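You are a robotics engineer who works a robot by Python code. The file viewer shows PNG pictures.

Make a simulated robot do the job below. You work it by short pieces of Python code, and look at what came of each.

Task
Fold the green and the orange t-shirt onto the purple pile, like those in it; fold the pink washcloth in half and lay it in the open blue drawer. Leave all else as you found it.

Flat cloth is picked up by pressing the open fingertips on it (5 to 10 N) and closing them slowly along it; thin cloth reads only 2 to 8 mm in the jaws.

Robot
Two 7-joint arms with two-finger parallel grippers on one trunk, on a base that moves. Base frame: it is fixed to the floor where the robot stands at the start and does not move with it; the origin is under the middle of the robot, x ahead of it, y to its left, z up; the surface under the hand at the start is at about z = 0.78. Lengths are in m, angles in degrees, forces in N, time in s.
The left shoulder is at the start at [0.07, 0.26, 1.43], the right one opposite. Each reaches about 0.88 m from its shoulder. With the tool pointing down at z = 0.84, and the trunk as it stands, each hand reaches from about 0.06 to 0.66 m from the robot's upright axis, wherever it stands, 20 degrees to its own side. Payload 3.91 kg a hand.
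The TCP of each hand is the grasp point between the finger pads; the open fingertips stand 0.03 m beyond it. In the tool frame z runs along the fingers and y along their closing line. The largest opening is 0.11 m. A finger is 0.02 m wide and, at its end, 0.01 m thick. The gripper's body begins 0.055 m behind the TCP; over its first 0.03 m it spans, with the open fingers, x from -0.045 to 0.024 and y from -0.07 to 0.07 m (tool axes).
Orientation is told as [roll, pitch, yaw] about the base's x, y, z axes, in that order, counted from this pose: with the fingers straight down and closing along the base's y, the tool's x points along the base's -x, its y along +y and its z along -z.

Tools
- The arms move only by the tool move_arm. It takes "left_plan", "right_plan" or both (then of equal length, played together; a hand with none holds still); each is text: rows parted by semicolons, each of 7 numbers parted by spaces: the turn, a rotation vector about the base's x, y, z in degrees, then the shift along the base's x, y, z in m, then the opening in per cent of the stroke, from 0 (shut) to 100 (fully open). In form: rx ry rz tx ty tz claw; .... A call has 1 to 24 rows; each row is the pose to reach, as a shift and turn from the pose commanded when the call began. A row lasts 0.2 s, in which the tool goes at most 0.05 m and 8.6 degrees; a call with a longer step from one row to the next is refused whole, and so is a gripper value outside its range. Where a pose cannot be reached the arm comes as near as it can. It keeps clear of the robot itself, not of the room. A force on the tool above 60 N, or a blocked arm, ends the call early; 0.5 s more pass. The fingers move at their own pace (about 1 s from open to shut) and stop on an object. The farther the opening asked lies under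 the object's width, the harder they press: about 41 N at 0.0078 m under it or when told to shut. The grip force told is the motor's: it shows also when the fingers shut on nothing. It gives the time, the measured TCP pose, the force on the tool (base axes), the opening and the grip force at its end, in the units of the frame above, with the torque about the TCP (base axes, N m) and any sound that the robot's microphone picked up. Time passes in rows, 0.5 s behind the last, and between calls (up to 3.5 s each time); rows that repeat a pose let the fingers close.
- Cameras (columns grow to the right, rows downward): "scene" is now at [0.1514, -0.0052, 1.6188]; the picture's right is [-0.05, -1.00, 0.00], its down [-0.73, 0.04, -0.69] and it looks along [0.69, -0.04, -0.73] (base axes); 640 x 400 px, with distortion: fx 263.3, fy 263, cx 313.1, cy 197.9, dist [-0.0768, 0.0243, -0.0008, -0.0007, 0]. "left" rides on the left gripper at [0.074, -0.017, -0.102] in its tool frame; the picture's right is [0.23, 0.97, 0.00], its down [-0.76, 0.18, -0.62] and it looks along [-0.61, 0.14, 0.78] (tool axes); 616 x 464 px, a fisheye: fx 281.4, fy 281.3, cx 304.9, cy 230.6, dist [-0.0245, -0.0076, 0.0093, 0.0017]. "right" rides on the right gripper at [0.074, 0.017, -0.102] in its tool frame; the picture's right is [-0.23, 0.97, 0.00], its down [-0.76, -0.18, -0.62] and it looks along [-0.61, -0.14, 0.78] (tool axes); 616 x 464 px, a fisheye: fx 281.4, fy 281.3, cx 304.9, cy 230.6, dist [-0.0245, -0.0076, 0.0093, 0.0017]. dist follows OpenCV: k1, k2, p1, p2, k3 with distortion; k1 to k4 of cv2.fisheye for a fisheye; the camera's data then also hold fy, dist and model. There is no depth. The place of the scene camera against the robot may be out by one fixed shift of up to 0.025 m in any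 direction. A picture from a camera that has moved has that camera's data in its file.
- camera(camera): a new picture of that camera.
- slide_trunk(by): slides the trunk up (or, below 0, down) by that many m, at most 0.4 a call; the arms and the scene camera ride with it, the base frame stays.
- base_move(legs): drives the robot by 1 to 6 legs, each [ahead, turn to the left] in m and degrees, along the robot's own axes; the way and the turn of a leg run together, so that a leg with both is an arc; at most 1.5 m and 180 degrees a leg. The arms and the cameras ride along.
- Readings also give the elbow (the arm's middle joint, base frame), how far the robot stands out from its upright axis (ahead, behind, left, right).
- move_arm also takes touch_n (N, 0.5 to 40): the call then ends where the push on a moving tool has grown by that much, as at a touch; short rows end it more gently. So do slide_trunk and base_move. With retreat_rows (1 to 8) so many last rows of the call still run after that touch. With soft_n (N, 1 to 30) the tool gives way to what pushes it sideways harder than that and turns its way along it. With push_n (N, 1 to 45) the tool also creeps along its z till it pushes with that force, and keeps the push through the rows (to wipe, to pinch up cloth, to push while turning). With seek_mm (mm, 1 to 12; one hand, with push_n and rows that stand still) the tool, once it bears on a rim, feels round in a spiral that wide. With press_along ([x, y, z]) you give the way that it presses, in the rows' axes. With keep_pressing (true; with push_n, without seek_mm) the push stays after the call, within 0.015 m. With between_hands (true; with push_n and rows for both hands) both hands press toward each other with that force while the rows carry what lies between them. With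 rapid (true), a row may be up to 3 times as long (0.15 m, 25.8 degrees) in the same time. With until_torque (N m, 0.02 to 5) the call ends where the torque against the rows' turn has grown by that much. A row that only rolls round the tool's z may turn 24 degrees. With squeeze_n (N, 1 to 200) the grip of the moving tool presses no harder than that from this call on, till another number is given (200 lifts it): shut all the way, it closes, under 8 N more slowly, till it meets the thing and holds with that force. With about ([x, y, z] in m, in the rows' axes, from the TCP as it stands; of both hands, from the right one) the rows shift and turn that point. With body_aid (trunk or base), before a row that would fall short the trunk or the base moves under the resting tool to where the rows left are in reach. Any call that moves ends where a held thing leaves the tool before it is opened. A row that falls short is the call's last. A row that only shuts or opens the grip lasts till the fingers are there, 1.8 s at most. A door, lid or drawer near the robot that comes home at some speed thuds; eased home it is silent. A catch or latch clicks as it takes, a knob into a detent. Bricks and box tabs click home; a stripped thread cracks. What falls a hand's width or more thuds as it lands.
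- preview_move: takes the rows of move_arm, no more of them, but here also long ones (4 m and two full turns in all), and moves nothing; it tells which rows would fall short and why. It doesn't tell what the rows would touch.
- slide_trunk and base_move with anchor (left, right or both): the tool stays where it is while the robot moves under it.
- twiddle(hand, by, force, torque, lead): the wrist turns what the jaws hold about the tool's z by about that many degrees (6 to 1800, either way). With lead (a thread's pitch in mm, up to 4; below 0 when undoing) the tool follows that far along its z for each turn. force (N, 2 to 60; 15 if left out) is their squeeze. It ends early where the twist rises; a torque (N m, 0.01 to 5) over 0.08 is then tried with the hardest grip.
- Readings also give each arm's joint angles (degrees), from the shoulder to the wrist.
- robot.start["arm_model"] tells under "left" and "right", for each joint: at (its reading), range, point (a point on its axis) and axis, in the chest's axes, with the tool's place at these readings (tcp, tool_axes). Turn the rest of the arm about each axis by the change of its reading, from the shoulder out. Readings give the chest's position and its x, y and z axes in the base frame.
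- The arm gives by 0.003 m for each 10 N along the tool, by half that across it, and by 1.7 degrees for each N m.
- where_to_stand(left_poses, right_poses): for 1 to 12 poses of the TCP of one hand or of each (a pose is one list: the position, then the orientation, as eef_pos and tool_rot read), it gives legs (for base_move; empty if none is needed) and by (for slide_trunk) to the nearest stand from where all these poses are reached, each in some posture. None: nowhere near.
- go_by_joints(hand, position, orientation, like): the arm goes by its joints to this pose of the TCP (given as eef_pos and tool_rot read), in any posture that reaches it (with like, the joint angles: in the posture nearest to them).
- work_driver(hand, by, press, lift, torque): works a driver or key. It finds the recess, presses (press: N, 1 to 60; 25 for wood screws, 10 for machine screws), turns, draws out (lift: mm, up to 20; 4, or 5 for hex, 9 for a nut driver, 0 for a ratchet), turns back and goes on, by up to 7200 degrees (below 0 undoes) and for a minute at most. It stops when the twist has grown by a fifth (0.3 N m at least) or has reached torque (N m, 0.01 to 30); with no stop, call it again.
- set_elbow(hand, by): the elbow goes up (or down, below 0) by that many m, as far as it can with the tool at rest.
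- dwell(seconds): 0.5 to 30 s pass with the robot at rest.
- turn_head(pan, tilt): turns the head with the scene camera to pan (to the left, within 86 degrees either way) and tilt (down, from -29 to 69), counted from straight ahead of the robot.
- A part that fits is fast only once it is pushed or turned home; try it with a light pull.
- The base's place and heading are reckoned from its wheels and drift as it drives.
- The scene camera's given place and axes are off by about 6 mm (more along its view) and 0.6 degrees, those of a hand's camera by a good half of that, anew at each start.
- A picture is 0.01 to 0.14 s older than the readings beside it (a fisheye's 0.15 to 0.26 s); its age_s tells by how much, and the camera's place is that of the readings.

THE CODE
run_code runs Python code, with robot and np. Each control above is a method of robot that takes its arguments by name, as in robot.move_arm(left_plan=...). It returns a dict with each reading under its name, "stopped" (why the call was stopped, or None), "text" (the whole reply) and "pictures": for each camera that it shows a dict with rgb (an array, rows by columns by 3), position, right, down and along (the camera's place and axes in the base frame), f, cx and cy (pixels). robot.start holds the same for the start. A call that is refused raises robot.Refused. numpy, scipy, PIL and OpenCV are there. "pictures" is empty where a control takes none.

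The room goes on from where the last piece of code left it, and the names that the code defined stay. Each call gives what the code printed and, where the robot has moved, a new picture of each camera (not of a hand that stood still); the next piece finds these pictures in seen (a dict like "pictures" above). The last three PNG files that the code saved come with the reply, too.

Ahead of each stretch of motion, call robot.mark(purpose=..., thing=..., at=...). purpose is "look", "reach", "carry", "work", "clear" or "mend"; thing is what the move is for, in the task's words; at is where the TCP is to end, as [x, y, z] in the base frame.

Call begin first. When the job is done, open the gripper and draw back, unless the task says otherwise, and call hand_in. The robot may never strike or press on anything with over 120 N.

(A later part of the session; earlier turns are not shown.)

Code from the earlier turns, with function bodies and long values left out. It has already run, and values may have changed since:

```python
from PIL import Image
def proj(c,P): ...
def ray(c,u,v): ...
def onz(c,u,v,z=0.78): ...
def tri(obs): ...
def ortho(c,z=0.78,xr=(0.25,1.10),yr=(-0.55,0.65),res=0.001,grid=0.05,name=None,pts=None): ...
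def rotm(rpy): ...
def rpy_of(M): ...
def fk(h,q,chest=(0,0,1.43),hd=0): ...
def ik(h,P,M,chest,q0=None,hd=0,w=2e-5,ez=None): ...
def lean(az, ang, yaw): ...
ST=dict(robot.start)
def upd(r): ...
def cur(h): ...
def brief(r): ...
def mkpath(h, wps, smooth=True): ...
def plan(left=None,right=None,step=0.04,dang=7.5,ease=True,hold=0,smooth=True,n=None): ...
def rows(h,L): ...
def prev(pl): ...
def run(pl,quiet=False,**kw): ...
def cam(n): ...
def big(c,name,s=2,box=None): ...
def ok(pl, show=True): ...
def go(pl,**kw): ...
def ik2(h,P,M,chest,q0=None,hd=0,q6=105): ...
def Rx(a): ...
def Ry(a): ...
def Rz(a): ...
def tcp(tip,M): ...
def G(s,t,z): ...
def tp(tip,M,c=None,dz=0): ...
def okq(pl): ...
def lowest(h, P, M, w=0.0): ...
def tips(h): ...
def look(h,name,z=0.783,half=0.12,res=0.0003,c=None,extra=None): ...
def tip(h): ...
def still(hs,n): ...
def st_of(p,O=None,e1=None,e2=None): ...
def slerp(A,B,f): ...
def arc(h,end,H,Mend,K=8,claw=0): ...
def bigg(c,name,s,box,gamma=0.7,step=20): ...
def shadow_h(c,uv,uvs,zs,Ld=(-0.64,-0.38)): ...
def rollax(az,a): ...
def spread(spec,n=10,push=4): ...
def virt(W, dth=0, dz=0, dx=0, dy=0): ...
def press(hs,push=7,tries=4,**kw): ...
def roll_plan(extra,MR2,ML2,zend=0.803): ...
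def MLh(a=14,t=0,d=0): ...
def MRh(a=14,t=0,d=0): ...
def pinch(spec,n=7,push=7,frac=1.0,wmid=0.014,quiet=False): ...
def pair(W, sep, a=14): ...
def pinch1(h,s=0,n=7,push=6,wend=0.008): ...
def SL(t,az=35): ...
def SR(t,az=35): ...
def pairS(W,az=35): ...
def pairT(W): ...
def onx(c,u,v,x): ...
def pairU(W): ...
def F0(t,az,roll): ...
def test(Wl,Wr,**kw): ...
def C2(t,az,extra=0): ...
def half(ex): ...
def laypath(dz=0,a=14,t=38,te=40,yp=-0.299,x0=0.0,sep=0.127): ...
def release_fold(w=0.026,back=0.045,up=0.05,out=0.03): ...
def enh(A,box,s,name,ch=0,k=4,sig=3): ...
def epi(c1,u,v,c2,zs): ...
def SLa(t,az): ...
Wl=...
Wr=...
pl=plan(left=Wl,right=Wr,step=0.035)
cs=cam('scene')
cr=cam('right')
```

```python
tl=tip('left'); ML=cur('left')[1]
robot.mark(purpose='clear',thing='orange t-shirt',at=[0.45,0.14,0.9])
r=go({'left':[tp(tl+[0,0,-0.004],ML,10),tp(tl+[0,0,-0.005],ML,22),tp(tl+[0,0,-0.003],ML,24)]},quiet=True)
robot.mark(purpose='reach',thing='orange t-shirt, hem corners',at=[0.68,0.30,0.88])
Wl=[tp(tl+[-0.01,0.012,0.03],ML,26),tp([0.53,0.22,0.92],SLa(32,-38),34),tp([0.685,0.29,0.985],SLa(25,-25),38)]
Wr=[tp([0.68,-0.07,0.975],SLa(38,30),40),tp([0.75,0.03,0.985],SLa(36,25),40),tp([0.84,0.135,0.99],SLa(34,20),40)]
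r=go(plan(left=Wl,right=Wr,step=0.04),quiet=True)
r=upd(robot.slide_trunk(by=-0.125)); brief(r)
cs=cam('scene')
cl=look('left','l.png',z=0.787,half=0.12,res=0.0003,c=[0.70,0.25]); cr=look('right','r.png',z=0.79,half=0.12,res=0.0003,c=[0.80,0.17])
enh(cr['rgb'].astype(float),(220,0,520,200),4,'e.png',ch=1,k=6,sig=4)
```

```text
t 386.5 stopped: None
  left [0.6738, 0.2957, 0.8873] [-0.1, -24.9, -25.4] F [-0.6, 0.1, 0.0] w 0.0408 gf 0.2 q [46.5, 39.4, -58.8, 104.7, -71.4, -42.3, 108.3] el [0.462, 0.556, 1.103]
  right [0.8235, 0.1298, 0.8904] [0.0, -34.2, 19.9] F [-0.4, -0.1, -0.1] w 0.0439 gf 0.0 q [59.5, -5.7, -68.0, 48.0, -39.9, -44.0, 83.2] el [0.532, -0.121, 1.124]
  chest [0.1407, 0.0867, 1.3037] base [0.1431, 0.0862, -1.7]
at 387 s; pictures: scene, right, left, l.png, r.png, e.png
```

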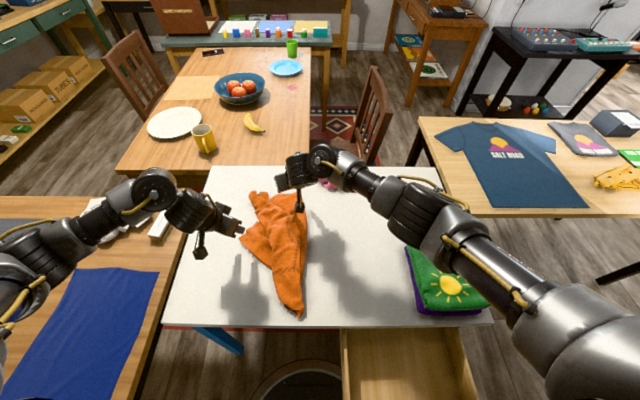

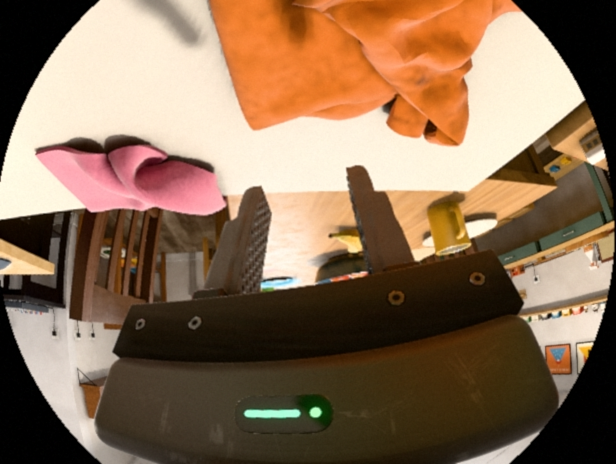

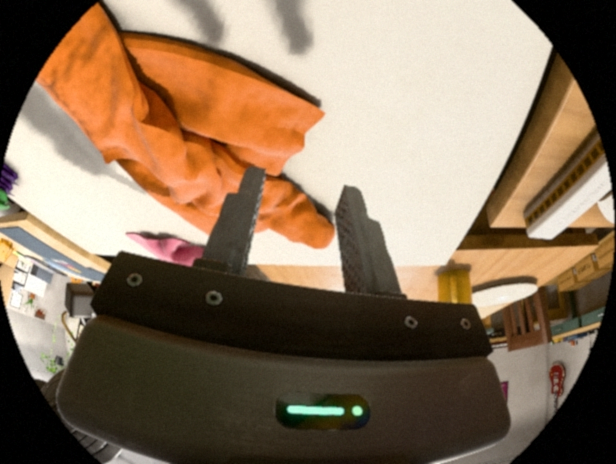

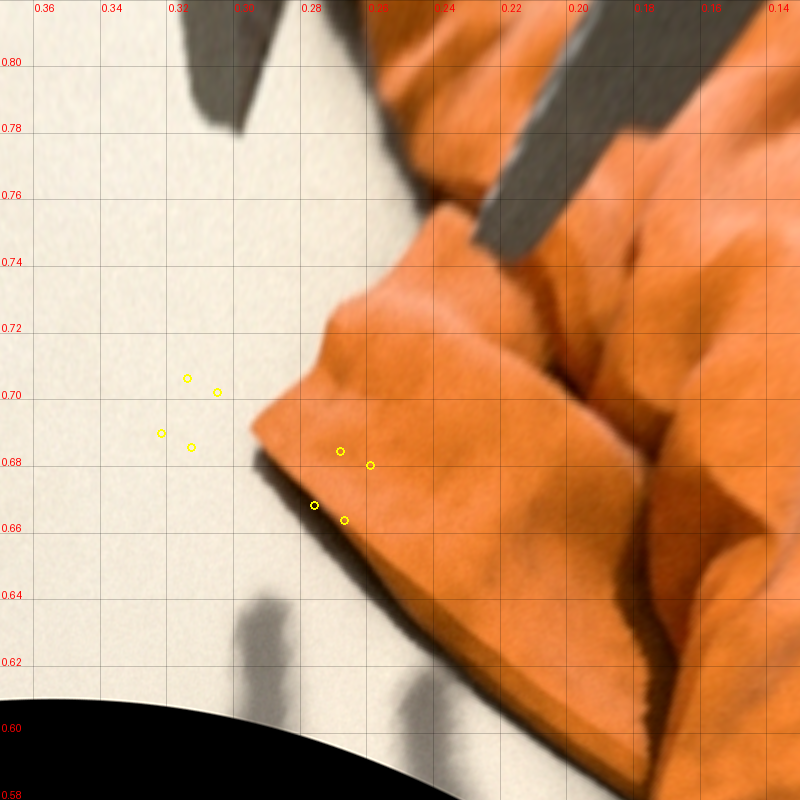

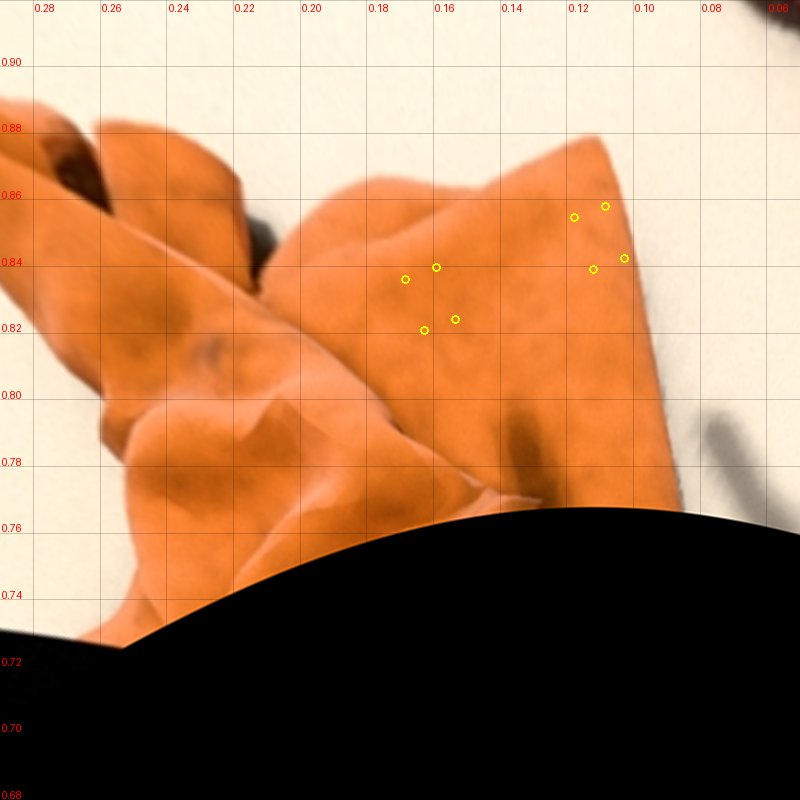

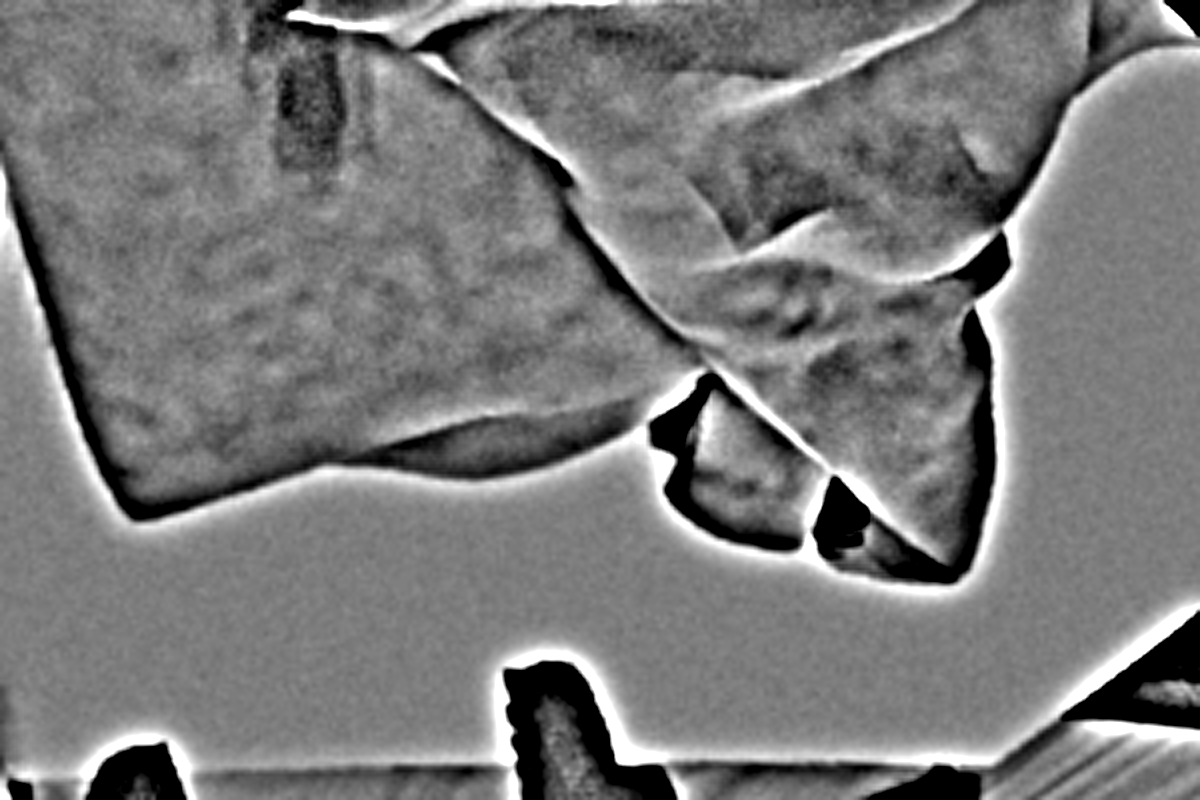

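```python
robot.mark(purpose='reach',thing='orange t-shirt, hem corners',at=[0.68,0.29,0.815])
MLa=SLa(24,-5); MRa=SLa(36,13)
Wl=[tp([0.693,0.287,0.82],MLa,38),tp([0.695,0.286,0.792],MLa,38)]
Wr=[tp([0.852,0.108,0.822],MRa,38),tp([0.855,0.105,0.793],MRa,38)]
pl=plan(left=Wl,right=Wr,step=0.025)
q,e1,e2,_=ik('right',pl['right'][-1][0]-[0,0,0.006],MRa,np.array(ST['chest position']),ST['right_joint angles'],hd=-1.7); print(q.round(0),e1)
ok(pl)
```

```text
[ 56.  -9. -74.  31. -24. -35.  78.] 9.795289858855644e-06
preview(5 rows): every row is in reach
at 387 s; pictures: scene
```

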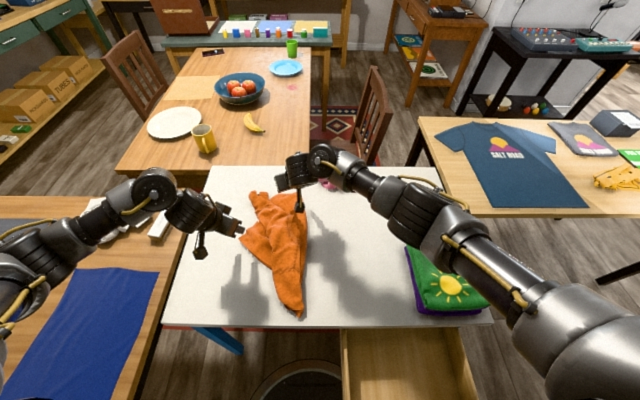

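```python
MRa=SLa(39,13)
Wr=[tp([0.852,0.108,0.822],MRa,38),tp([0.856,0.105,0.793],MRa,38)]
r=go(plan(left=Wl,right=Wr,step=0.025),quiet=True)
r=press(['left','right'],push=5)
c1=cam('left'); c2=cam('right')
r=pinch({'left':-1,'right':1},n=7,push=4.5)
cl=cam('left'); cr=cam('right')
Image.fromarray(np.vstack([np.hstack([a['rgb'][60:260,170:450],b['rgb'][60:260,170:450]]) for a,b in((c1,c2),(cl,cr))])).resize((1400,1000),Image.BICUBIC).save('b.png')
print(tip('left'),tip('right'))
```

```text
press 1 [(array([0.695, 0.286, 0.786]), [0.1, 0.8, 4.0]), (array([0.856, 0.105, 0.79 ]), [-0.8, -1.2, 5.1])]
t 392.3 stopped: None
  left [0.6808, 0.2687, 0.8136] [0.1, -24.1, -4.5] F [-0.4, 1.5, 5.3] w 0.0036 gf 8.9 q [41.2, 30.2, -61.6, 92.5, -62.2, -56.1, 117.7] el [0.461, 0.503, 1.057]
  right [0.8339, 0.1177, 0.8134] [-0.3, -38.9, 12.8] F [-0.7, -1.3, 4.3] w 0.0047 gf 5.5 q [54.2, -10.5, -75.4, 32.3, -18.8, -36.1, 77.3] el [0.507, -0.087, 1.096]
  > left joints allow a turn about the tool's z of: [330.0, -210.0]
  > right joints allow a turn about the tool's z of: [90.0, -320.0]
  chest [0.1401, 0.0864, 1.3037] base [0.1431, 0.0862, -1.7]
[0.693 0.268 0.786] [0.852 0.122 0.79 ]
at 392 s; pictures: scene, right, left, b.png
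```

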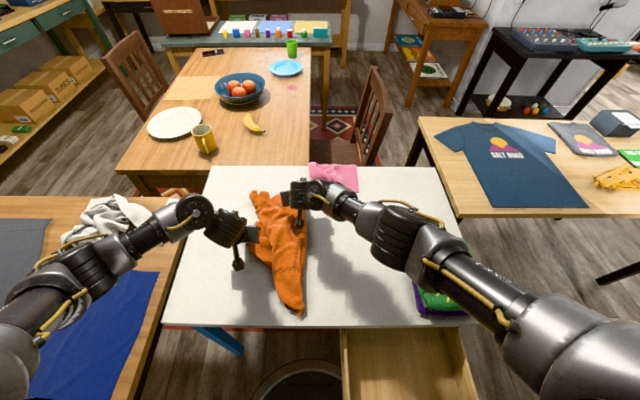

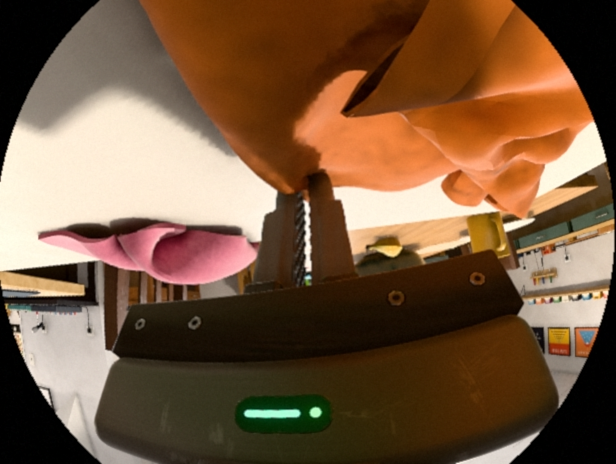

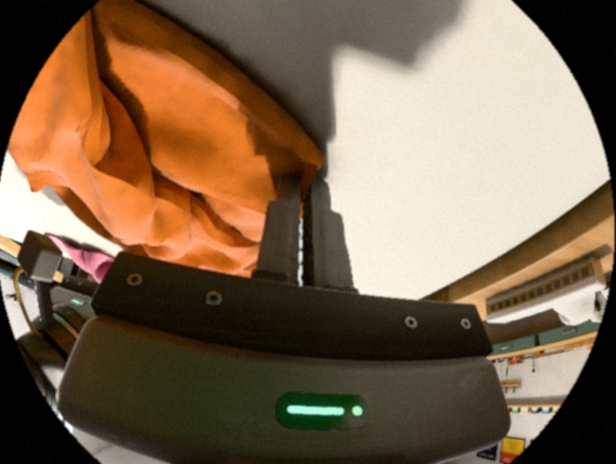

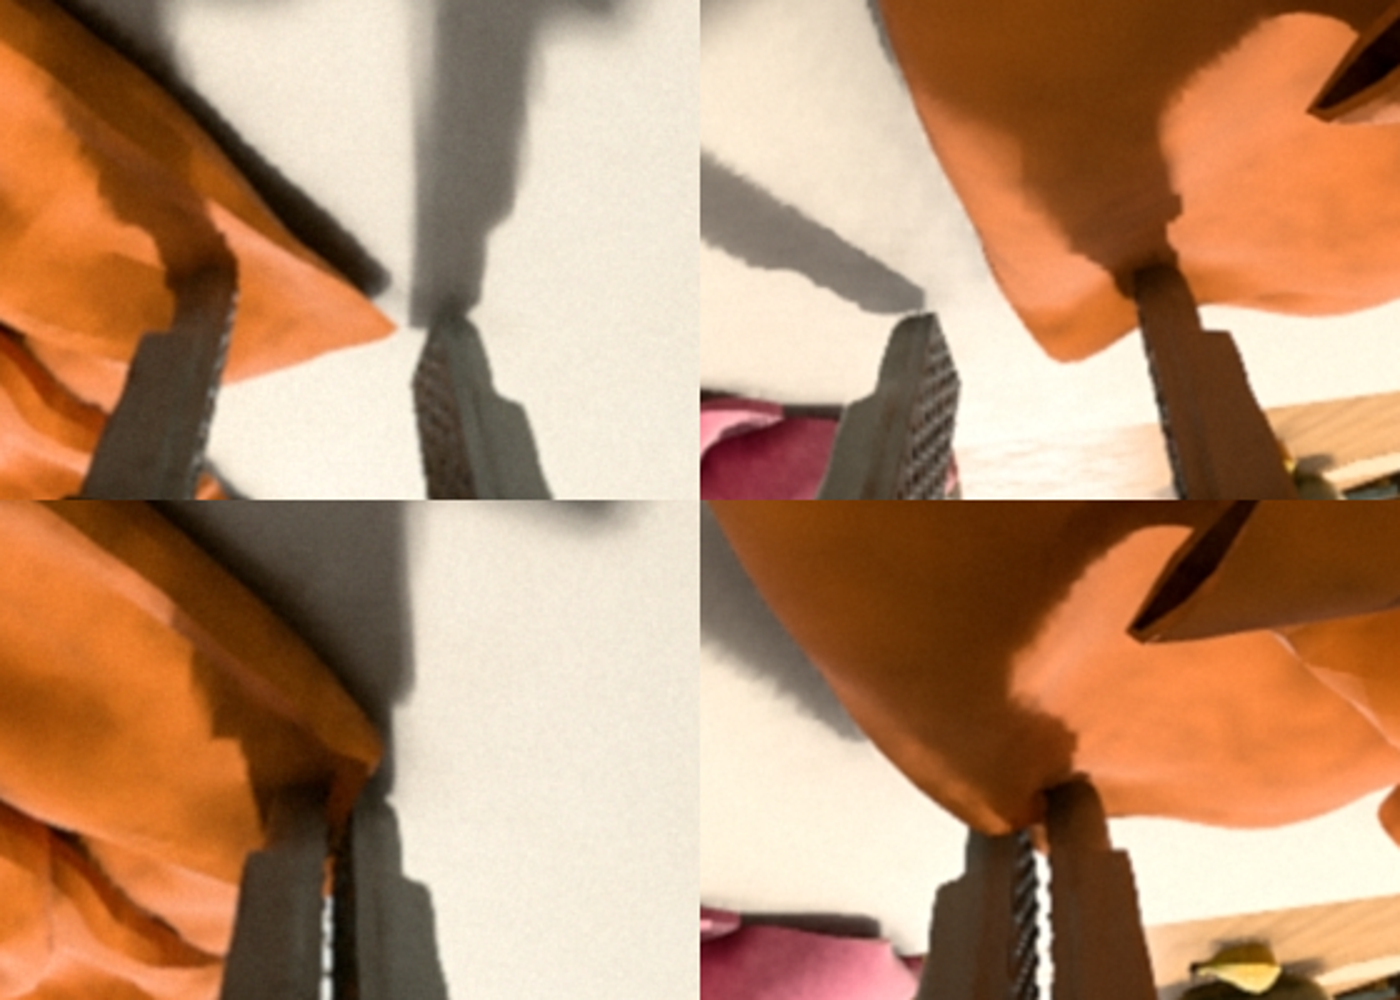

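```python
tl=tip('left'); tr=tip('right')
robot.mark(purpose='work',thing='orange t-shirt, spread out',at=[0.70,0.31,1.24])
for xf in (0.71,0.73,0.75):
    Wl=[tp([0.70,0.275,0.84],SLa(26,-8),0),tp([0.72,0.287,0.98],SLa(38,-18),0),tp([0.725,0.292,1.11],SLa(56,-23),0),tp([xf,0.294,1.235],SLa(72,-27),0)]
    Wr=[tp([0.84,0.11,0.84],SLa(39,14),0),tp([0.79,0.055,0.98],SLa(44,19),0),tp([0.745,0.032,1.11],SLa(58,23),0),tp([xf,0.022,1.235],SLa(72,27),0)]
    pl=plan(left=Wl,right=Wr,step=0.032,hold=1)
    if ok(pl): break
else: raise RuntimeError
r=run(pl)
cs=cam('scene'); bigg(cs,'s.png',4,(160,60,420,300),gamma=0.8)
```

```text
preview(17 rows): every row is in reach
t 396.5 stopped: None
  left [0.6849, 0.3071, 1.2428] [0.8, -71.8, -27.9] F [-0.5, -0.3, -0.6] w 0.0036 gf 9.0 q [71.7, 60.5, -51.8, 139.4, -56.3, -40.2, 121.6] el [0.433, 0.654, 1.257]
  right [0.6846, 0.0094, 1.2413] [-1.0, -72.0, 28.2] F [-1.2, 0.2, 0.0] w 0.0026 gf 41.2 q [93.8, 28.4, -78.8, 133.0, -70.7, -57.2, 152.1] el [0.543, -0.34, 1.333]
  > left joints allow a turn about the tool's z of: [290.0, -50.0]
  > right joints allow a turn about the tool's z of: [20.0, -320.0]
  chest [0.1411, 0.0868, 1.3037] base [0.1431, 0.0862, -1.7]
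at 397 s; pictures: scene, right, left, s.png
```

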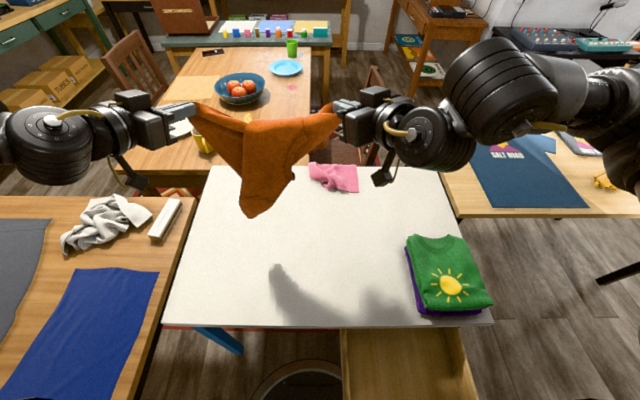

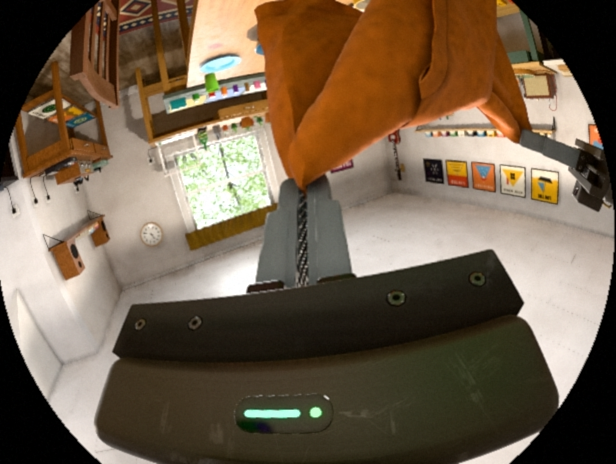

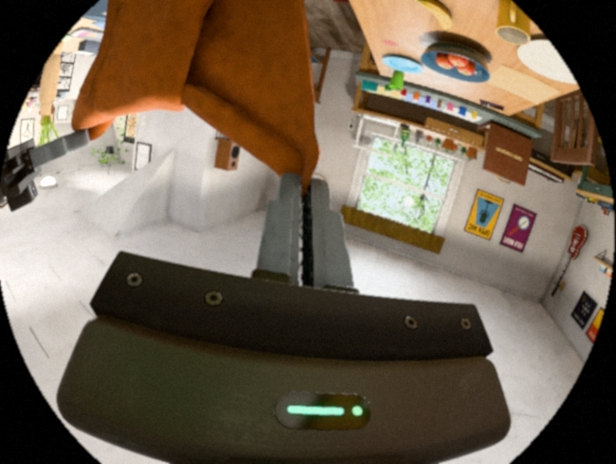

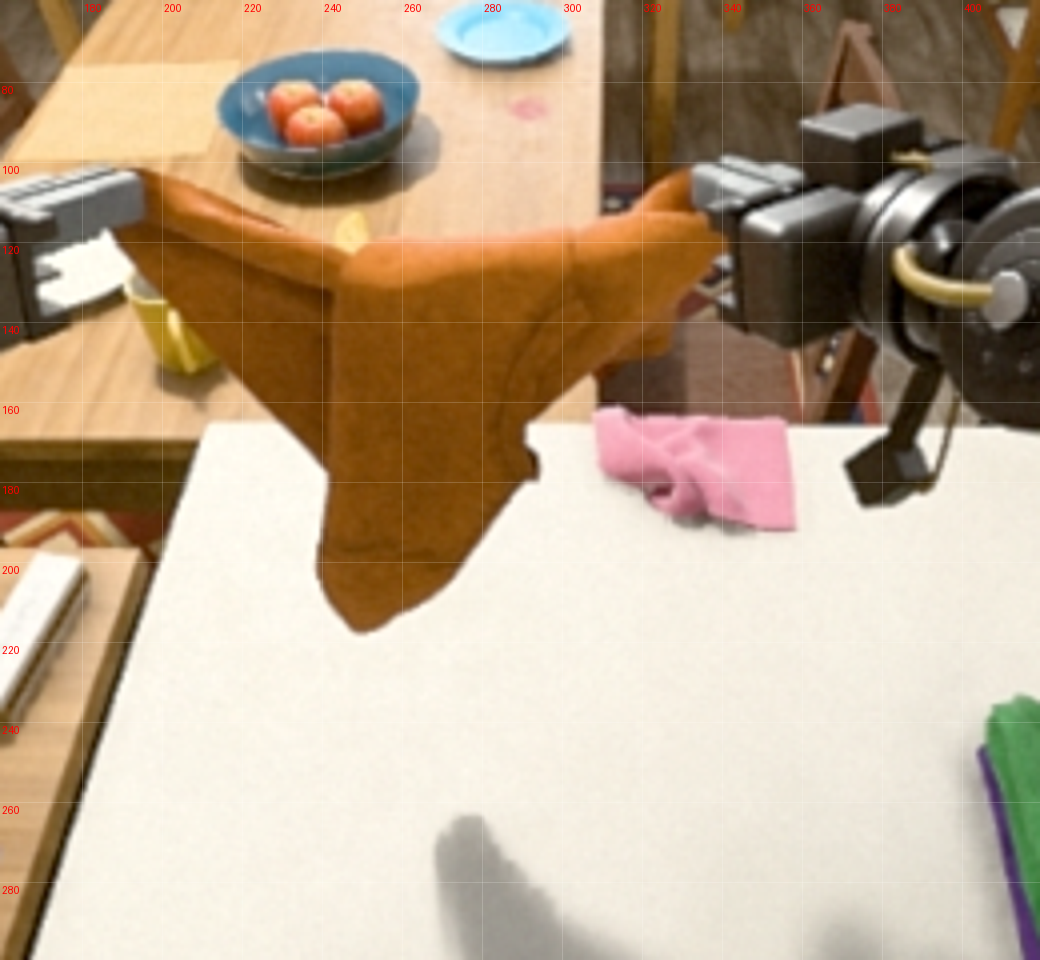

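```python
robot.mark(purpose='work',thing='orange t-shirt, shake out',at=[0.70,0.31,1.24])
def shake(offs,dsep=0.0):
    P={}
    for h,s in(('left',1),('right',-1)):
        p,M=cur(h); P[h]=[(p+np.array(o)+[0,s*dsep/2,0],M,0) for o in offs]
    return P
P=shake([(0,0,0.03),(0.09,0,-0.08),(0.15,0,-0.13),(0.10,0,-0.06),(0.03,0,0.0),(0.0,0,0.0)],0.008)
r=go(P,rapid=True)
r=upd(robot.dwell(seconds=1))
cs=cam('scene'); bigg(cs,'s.png',4,(160,60,420,300),gamma=0.8)
```

```text
t 399.5 stopped: None
  left [0.6847, 0.3109, 1.242] [0.8, -71.8, -27.9] F [-0.3, -0.9, -0.2] w 0.0036 gf 8.6 q [70.3, 61.2, -50.4, 139.4, -55.9, -39.6, 120.6] el [0.429, 0.657, 1.254]
  right [0.6848, 0.0054, 1.2412] [-0.4, -72.1, 27.6] F [-0.8, 0.3, 0.0] w 0.0026 gf 40.7 q [94.4, 29.3, -79.8, 133.3, -68.6, -57.1, 151.2] el [0.54, -0.346, 1.336]
  > left joints allow a turn about the tool's z of: [290.0, -50.0]
  > right joints allow a turn about the tool's z of: [20.0, -320.0]
  chest [0.1414, 0.0864, 1.3038] base [0.1431, 0.0862, -1.7]
at 401 s; pictures: scene, right, left, s.png
```

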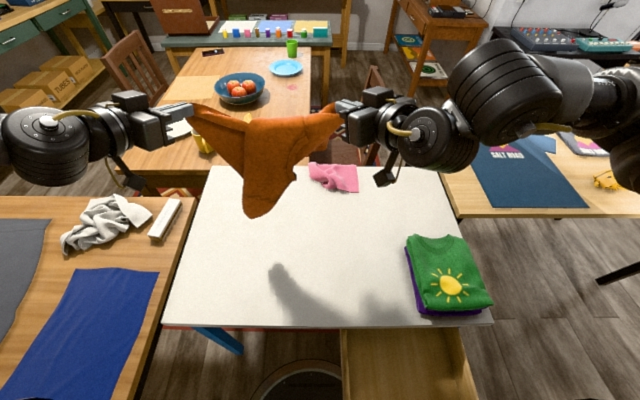

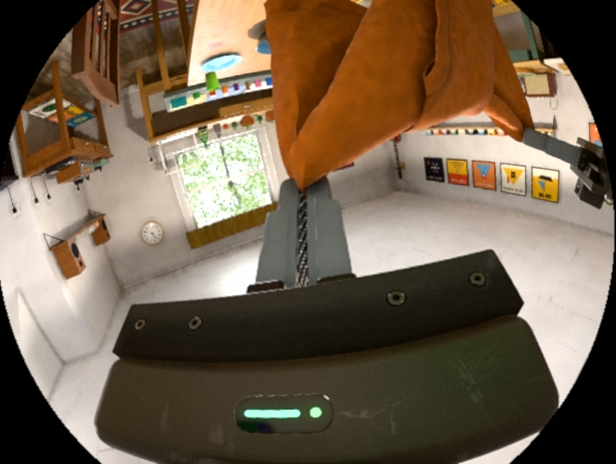

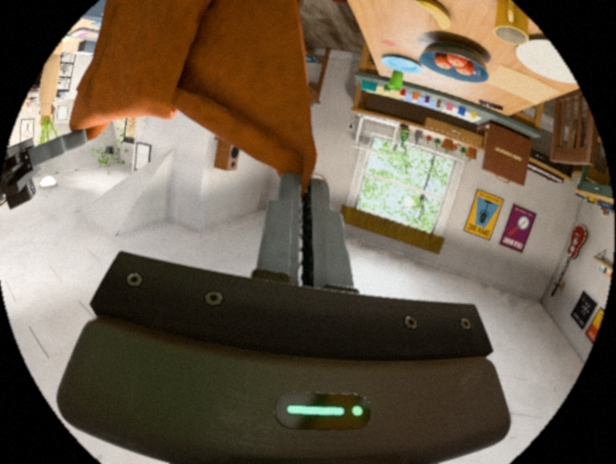

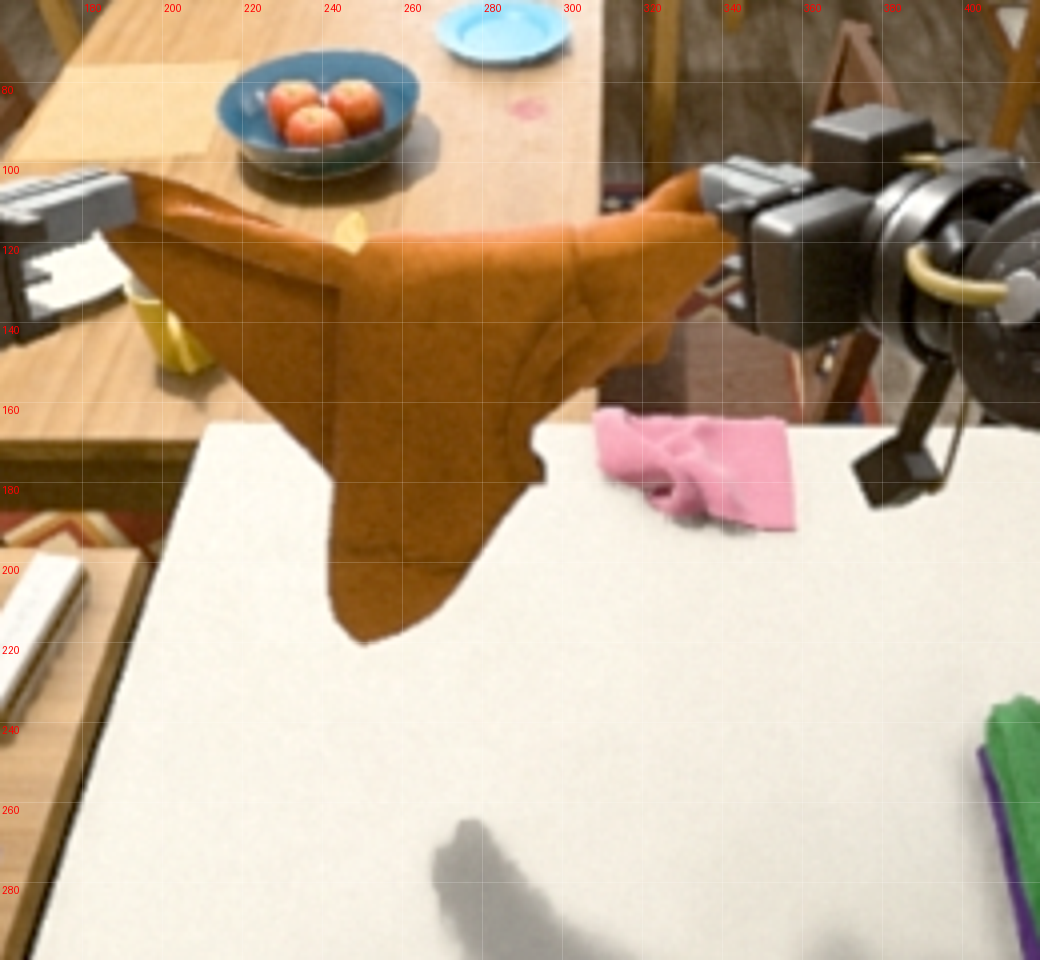

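```python
Rr=[[0.71,0.04,1.28],[0.705,0.07,1.33],[0.70,0.10,1.36]]
D=[[0.005,0.25,-0.11],[0.015,0.17,-0.21],[0.04,0.05,-0.265]]
Wr=[tp(p,SLa(t,a),0) for p,t,a in zip(Rr,(76,82,88),(30,35,40))]
Wl=[tp(np.add(p,d),SLa(t,a),0) for p,d,t,a in zip(Rr,D,(72,72,72),(-35,-48,-60))]
pl=plan(left=Wl,right=Wr,step=0.035)
r=go(pl)
cs=cam('scene'); bigg(cs,'s.png',4,(160,20,420,280),gamma=0.8)
```

```text
t 403.8 stopped: None
  left [0.7252, 0.175, 1.1047] [0.0, -72.0, -59.8] F [-0.1, 0.3, 0.1] w 0.0036 gf 8.8 q [50.3, 43.6, -53.6, 111.7, -31.9, -11.0, 69.2] el [0.464, 0.579, 1.132]
  right [0.6774, 0.0805, 1.3615] [-5.9, -87.8, 46.1] F [-1.0, -0.7, -0.2] w 0.0026 gf 40.9 q [89.3, 26.3, -64.7, 127.9, -44.6, -53.0, 117.6] el [0.549, -0.33, 1.313]
  > left joints allow a turn about the tool's z of: [250.0, -110.0]
  > right joints allow a turn about the tool's z of: [50.0, -290.0]
  chest [0.1412, 0.0867, 1.3037] base [0.1431, 0.0862, -1.7]
at 404 s; pictures: scene, right, left, s.png
```

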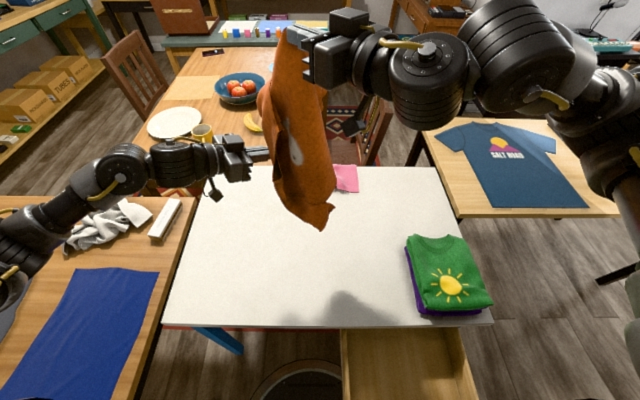

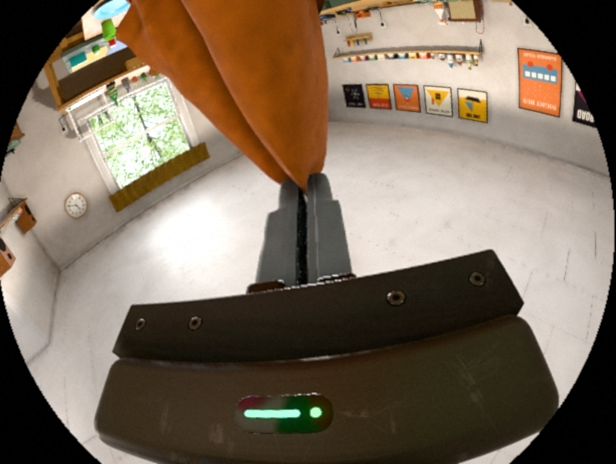

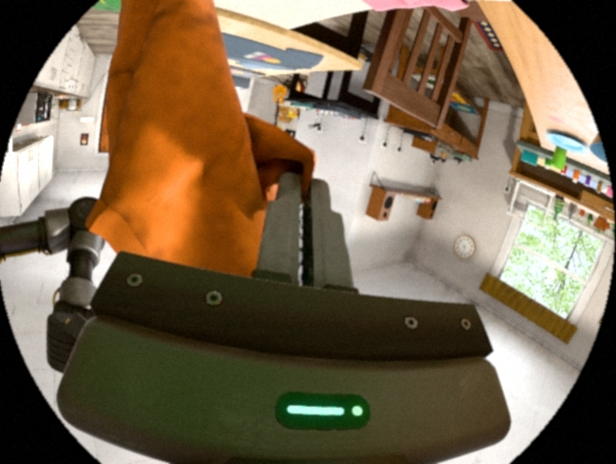

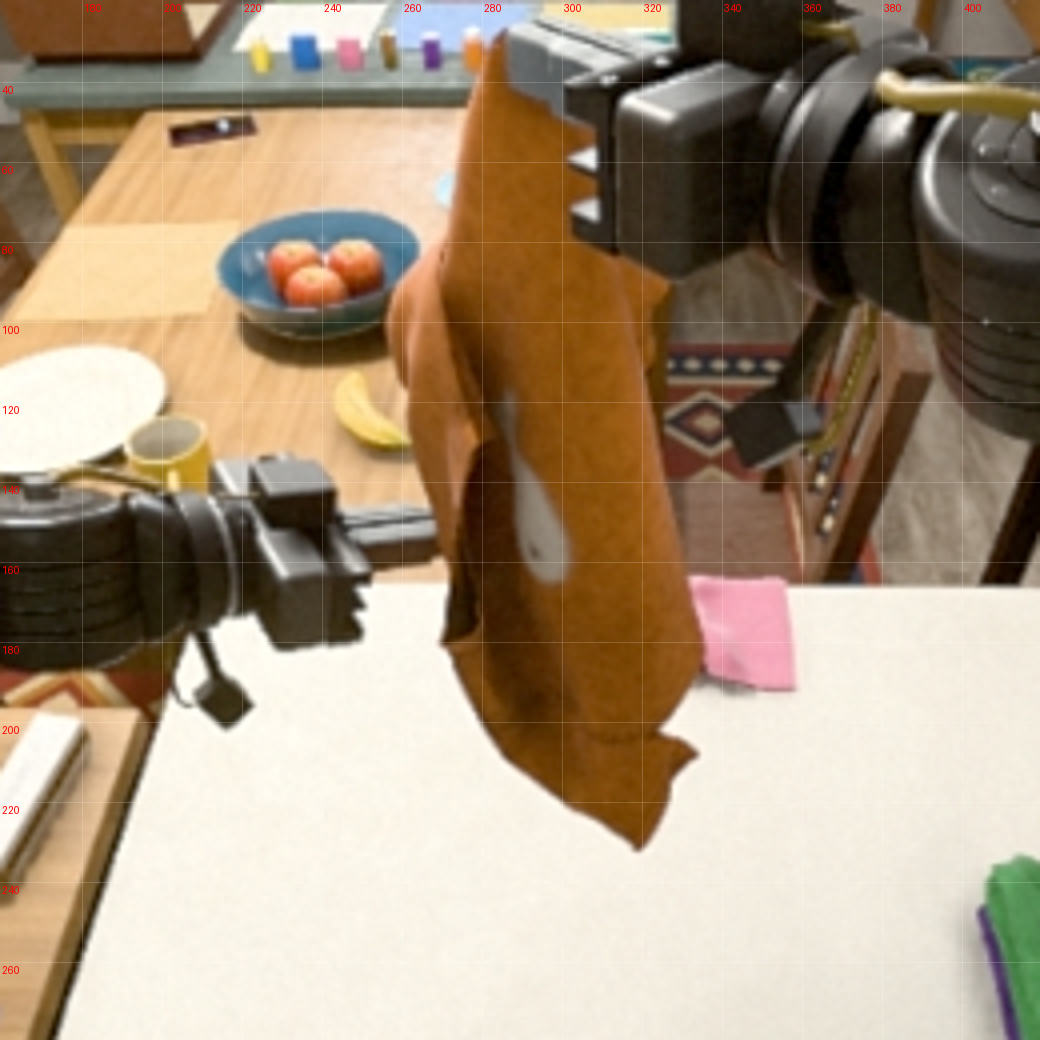

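```python
tr=tip('right')
Wl=[tp(tr+[0.045,0.02,-0.285],SLa(72,-62),0),tp(tr+[0.05,-0.04,-0.29],SLa(72,-66),0)]
r=go(plan(left=Wl,step=0.018,hold=2))
cs=cam('scene'); bigg(cs,'s.png',4,(160,20,420,280),gamma=0.8); cl=cam('left'); cr=cam('right')
```

```text
t 407.8 stopped: None
  left [0.7395, 0.0854, 1.0796] [0.1, -71.9, -66.5] F [0.1, 0.2, 0.7] w 0.0036 gf 8.5 q [52.7, 30.5, -57.4, 100.5, -32.9, -9.3, 62.5] el [0.505, 0.504, 1.111]
  right [0.6776, 0.0802, 1.3613] [-5.9, -87.8, 46.0] F [-1.1, -0.7, -0.1] w 0.0026 gf 41.3 q [89.3, 26.3, -64.7, 127.9, -44.7, -53.0, 117.7] el [0.549, -0.33, 1.313]
  > left joints allow a turn about the tool's z of: [250.0, -120.0]
  chest [0.1414, 0.0866, 1.3037] base [0.1431, 0.0862, -1.7]
at 408 s; pictures: scene, left, s.png
```

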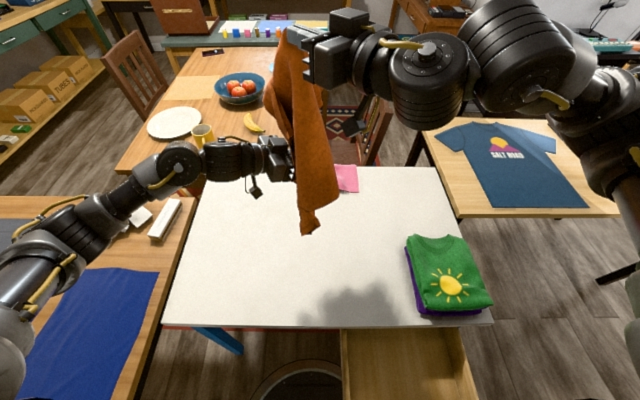

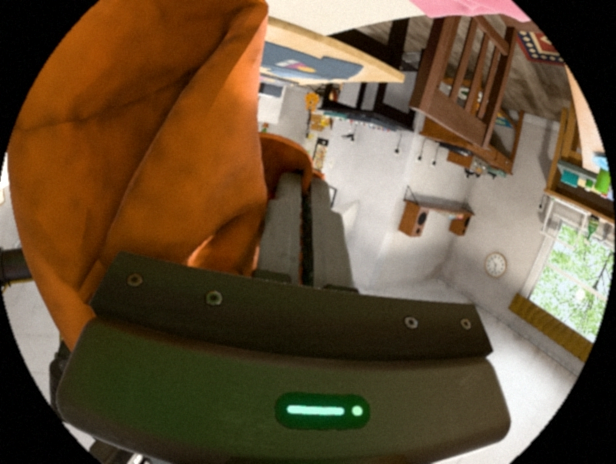

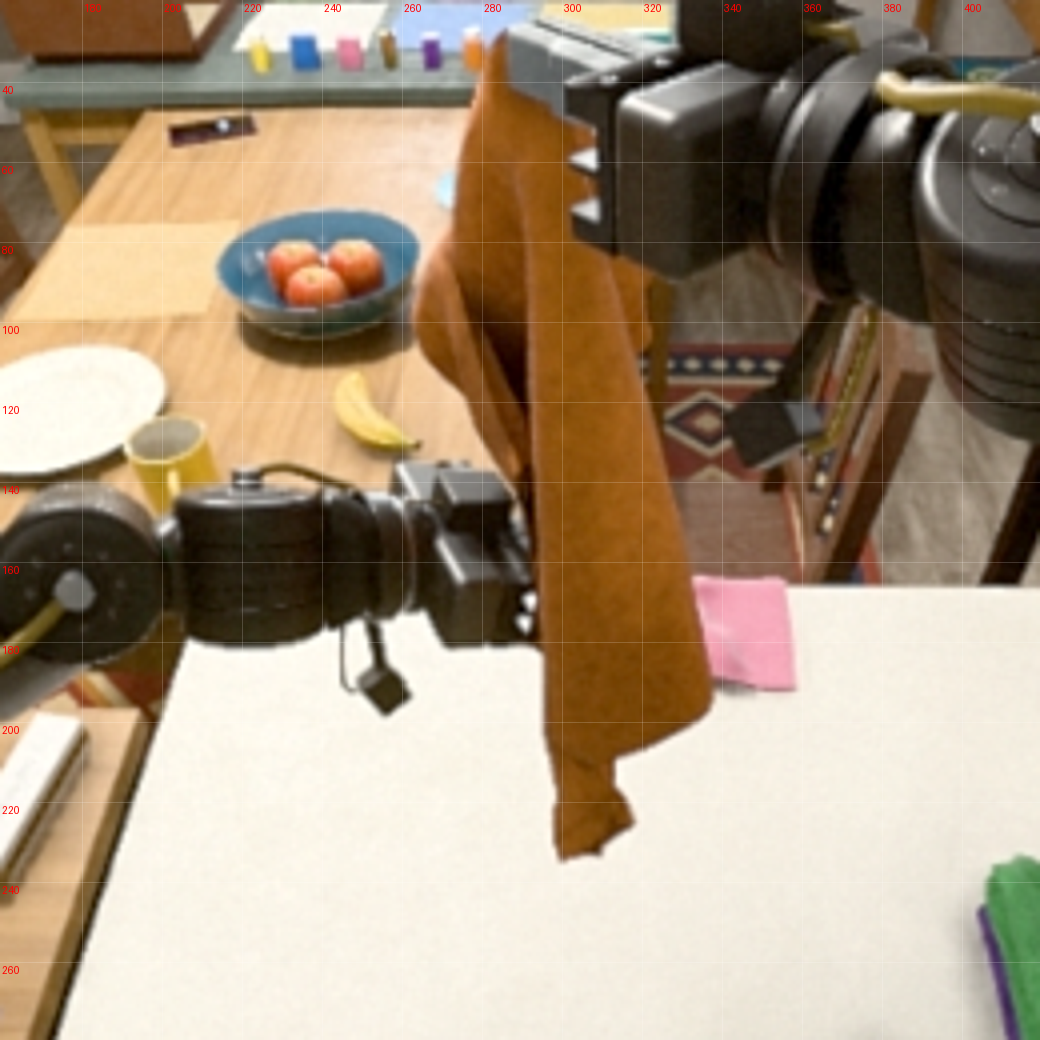

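```python
robot.mark(purpose='mend',thing='orange t-shirt, free the sleeve',at=[0.68,0.17,1.39])
Lp=[[0.74,0.22,1.11],[0.725,0.29,1.24],[0.71,0.22,1.34],[0.70,0.15,1.39]]
Rp=[[0.705,0.07,1.34],[0.715,0.015,1.24],[0.72,0.035,1.14],[0.72,0.09,1.11]]
Wl=[tp(p,SLa(t,a),0) for p,t,a in zip(Lp,(72,74,82,88),(-50,-33,-36,-40))]
Wr=[tp(p,SLa(t,a),0) for p,t,a in zip(Rp,(84,74,72,72),(36,33,45,58))]
print([np.linalg.norm(np.subtract(a,b)).round(3) for a,b in zip(Lp,Rp)])
pl=plan(left=Wl,right=Wr,step=0.038,hold=1)
print(max(np.linalg.norm((a[0]+0.03*a[1][:,2])-(b[0]+0.03*b[1][:,2])) for a,b in zip(pl['left'],pl['right'])))
r=go(pl)
cs=cam('scene'); bigg(cs,'s.png',4,(160,10,420,280),gamma=0.8)
```

```text
[np.float64(0.277), np.float64(0.275), np.float64(0.273), np.float64(0.287)]
0.2932950154521818
t 412.1 stopped: None
  left [0.6759, 0.1698, 1.3907] [-3.2, -88.1, -36.5] F [-0.1, -0.6, -1.6] w 0.0034 gf 8.8 q [87.0, 39.6, -48.8, 135.0, -59.9, -42.7, 127.0] el [0.534, 0.557, 1.307]
  right [0.7039, 0.0664, 1.1195] [0.9, -72.2, 56.7] F [-0.9, -0.6, 1.3] w 0.0026 gf 41.2 q [60.7, 33.1, -68.5, 113.1, -25.3, -22.7, 75.0] el [0.492, -0.368, 1.15]
  > left joints allow a turn about the tool's z of: [300.0, -40.0]
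  > right joints allow a turn about the tool's z of: [100.0, -260.0]
  chest [0.1412, 0.0867, 1.3029] base [0.1431, 0.0862, -1.7]
at 412 s; pictures: scene, right, left, s.png
```

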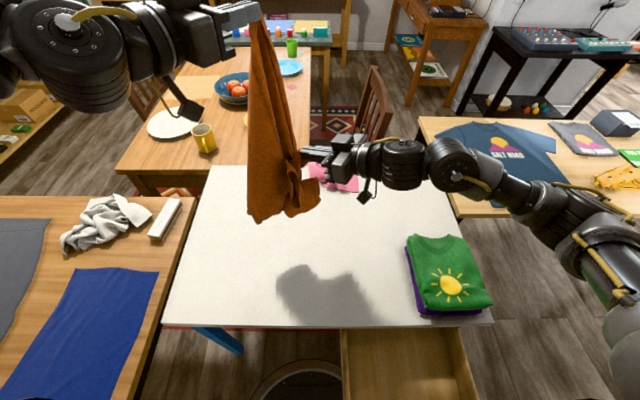

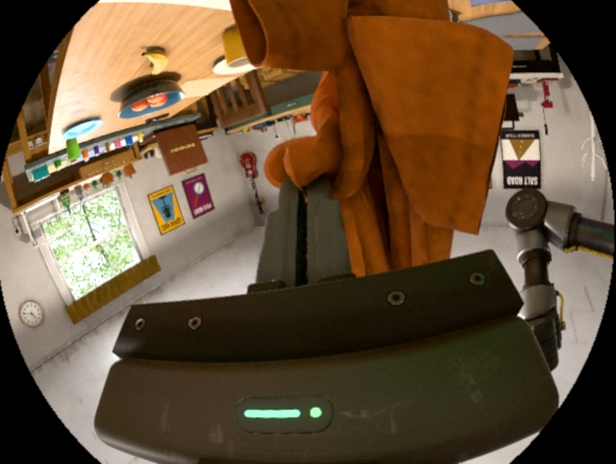

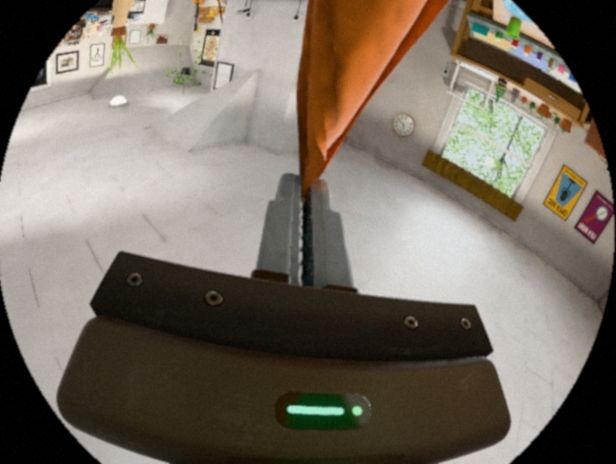

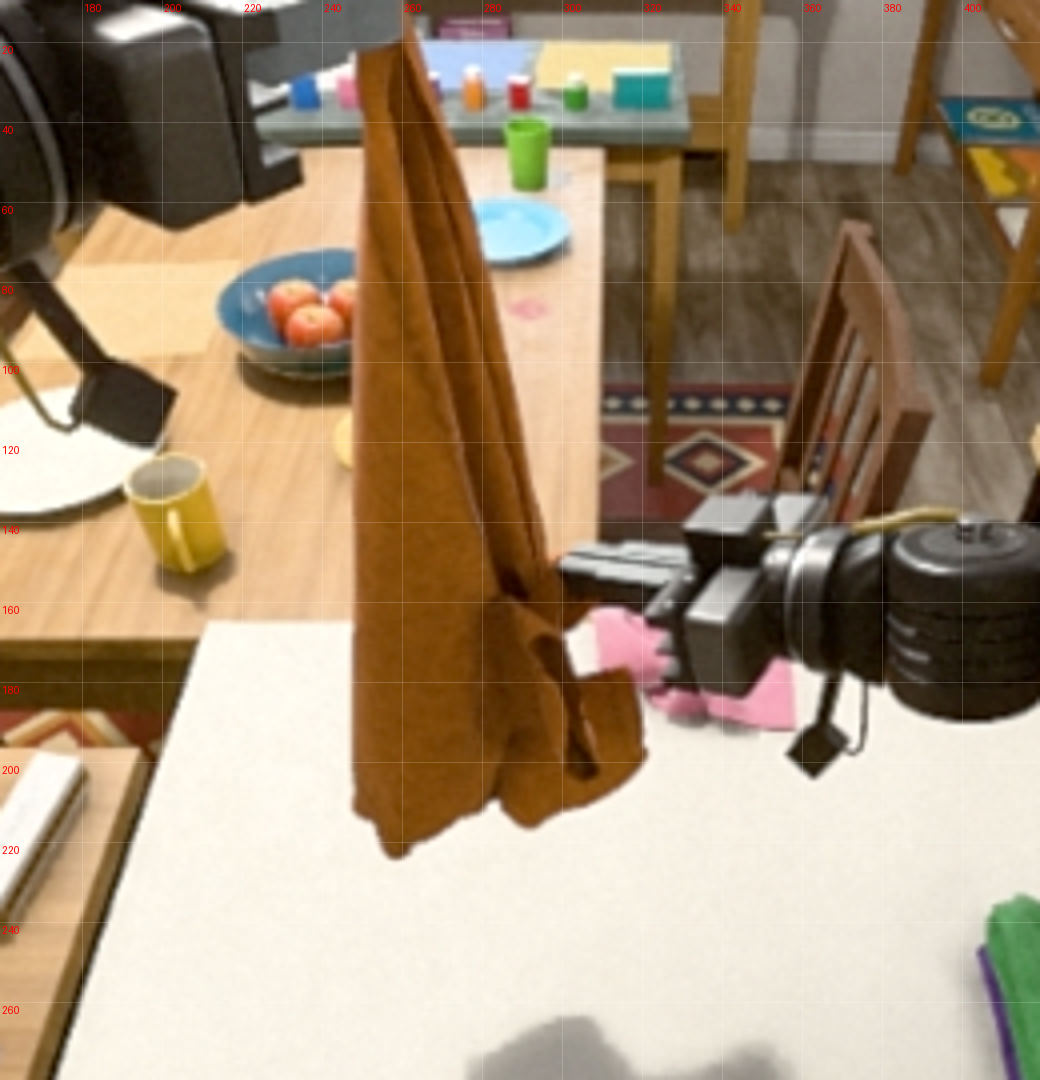

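```python
robot.mark(purpose='work',thing='orange t-shirt, spread out',at=[0.69,0.31,1.25])
Lp=[[0.70,0.21,1.35],[0.705,0.27,1.29],[0.71,0.296,1.245]]
Rp=[[0.75,0.04,1.135],[0.74,0.01,1.195],[0.712,0.014,1.245]]
Wl=[tp(p,SLa(t,a),0) for p,t,a in zip(Lp,(83,77,72),(-36,-31,-27))]
Wr=[tp(p,SLa(t,a),0) for p,t,a in zip(Rp,(72,72,72),(46,35,28))]
pl=plan(left=Wl,right=Wr,step=0.03,hold=2)
print(max(np.linalg.norm((a[0]+0.03*a[1][:,2])-(b[0]+0.03*b[1][:,2])) for a,b in zip(pl['left'],pl['right'])))
r=go(pl)
cs=cam('scene'); bigg(cs,'s.png',4,(160,60,420,300),gamma=0.7)
```

```text
0.2834164873145354
t 415.2 stopped: None
  left [0.686, 0.3081, 1.2555] [-0.6, -71.9, -26.5] F [-0.3, -0.1, -0.1] w 0.0034 gf 8.4 q [72.8, 59.7, -49.2, 139.3, -60.3, -38.5, 124.7] el [0.438, 0.652, 1.261]
  right [0.6874, 0.0002, 1.2544] [0.4, -71.8, 28.0] F [-1.2, 0.1, -0.2] w 0.0026 gf 41.0 q [92.3, 31.0, -74.0, 132.8, -69.1, -53.3, 146.8] el [0.535, -0.357, 1.326]
  > left joints allow a turn about the tool's z of: [290.0, -50.0]
  > right joints allow a turn about the tool's z of: [20.0, -320.0]
  chest [0.1413, 0.0863, 1.3038] base [0.1431, 0.0862, -1.7]
at 415 s; pictures: scene, right, left, s.png
```

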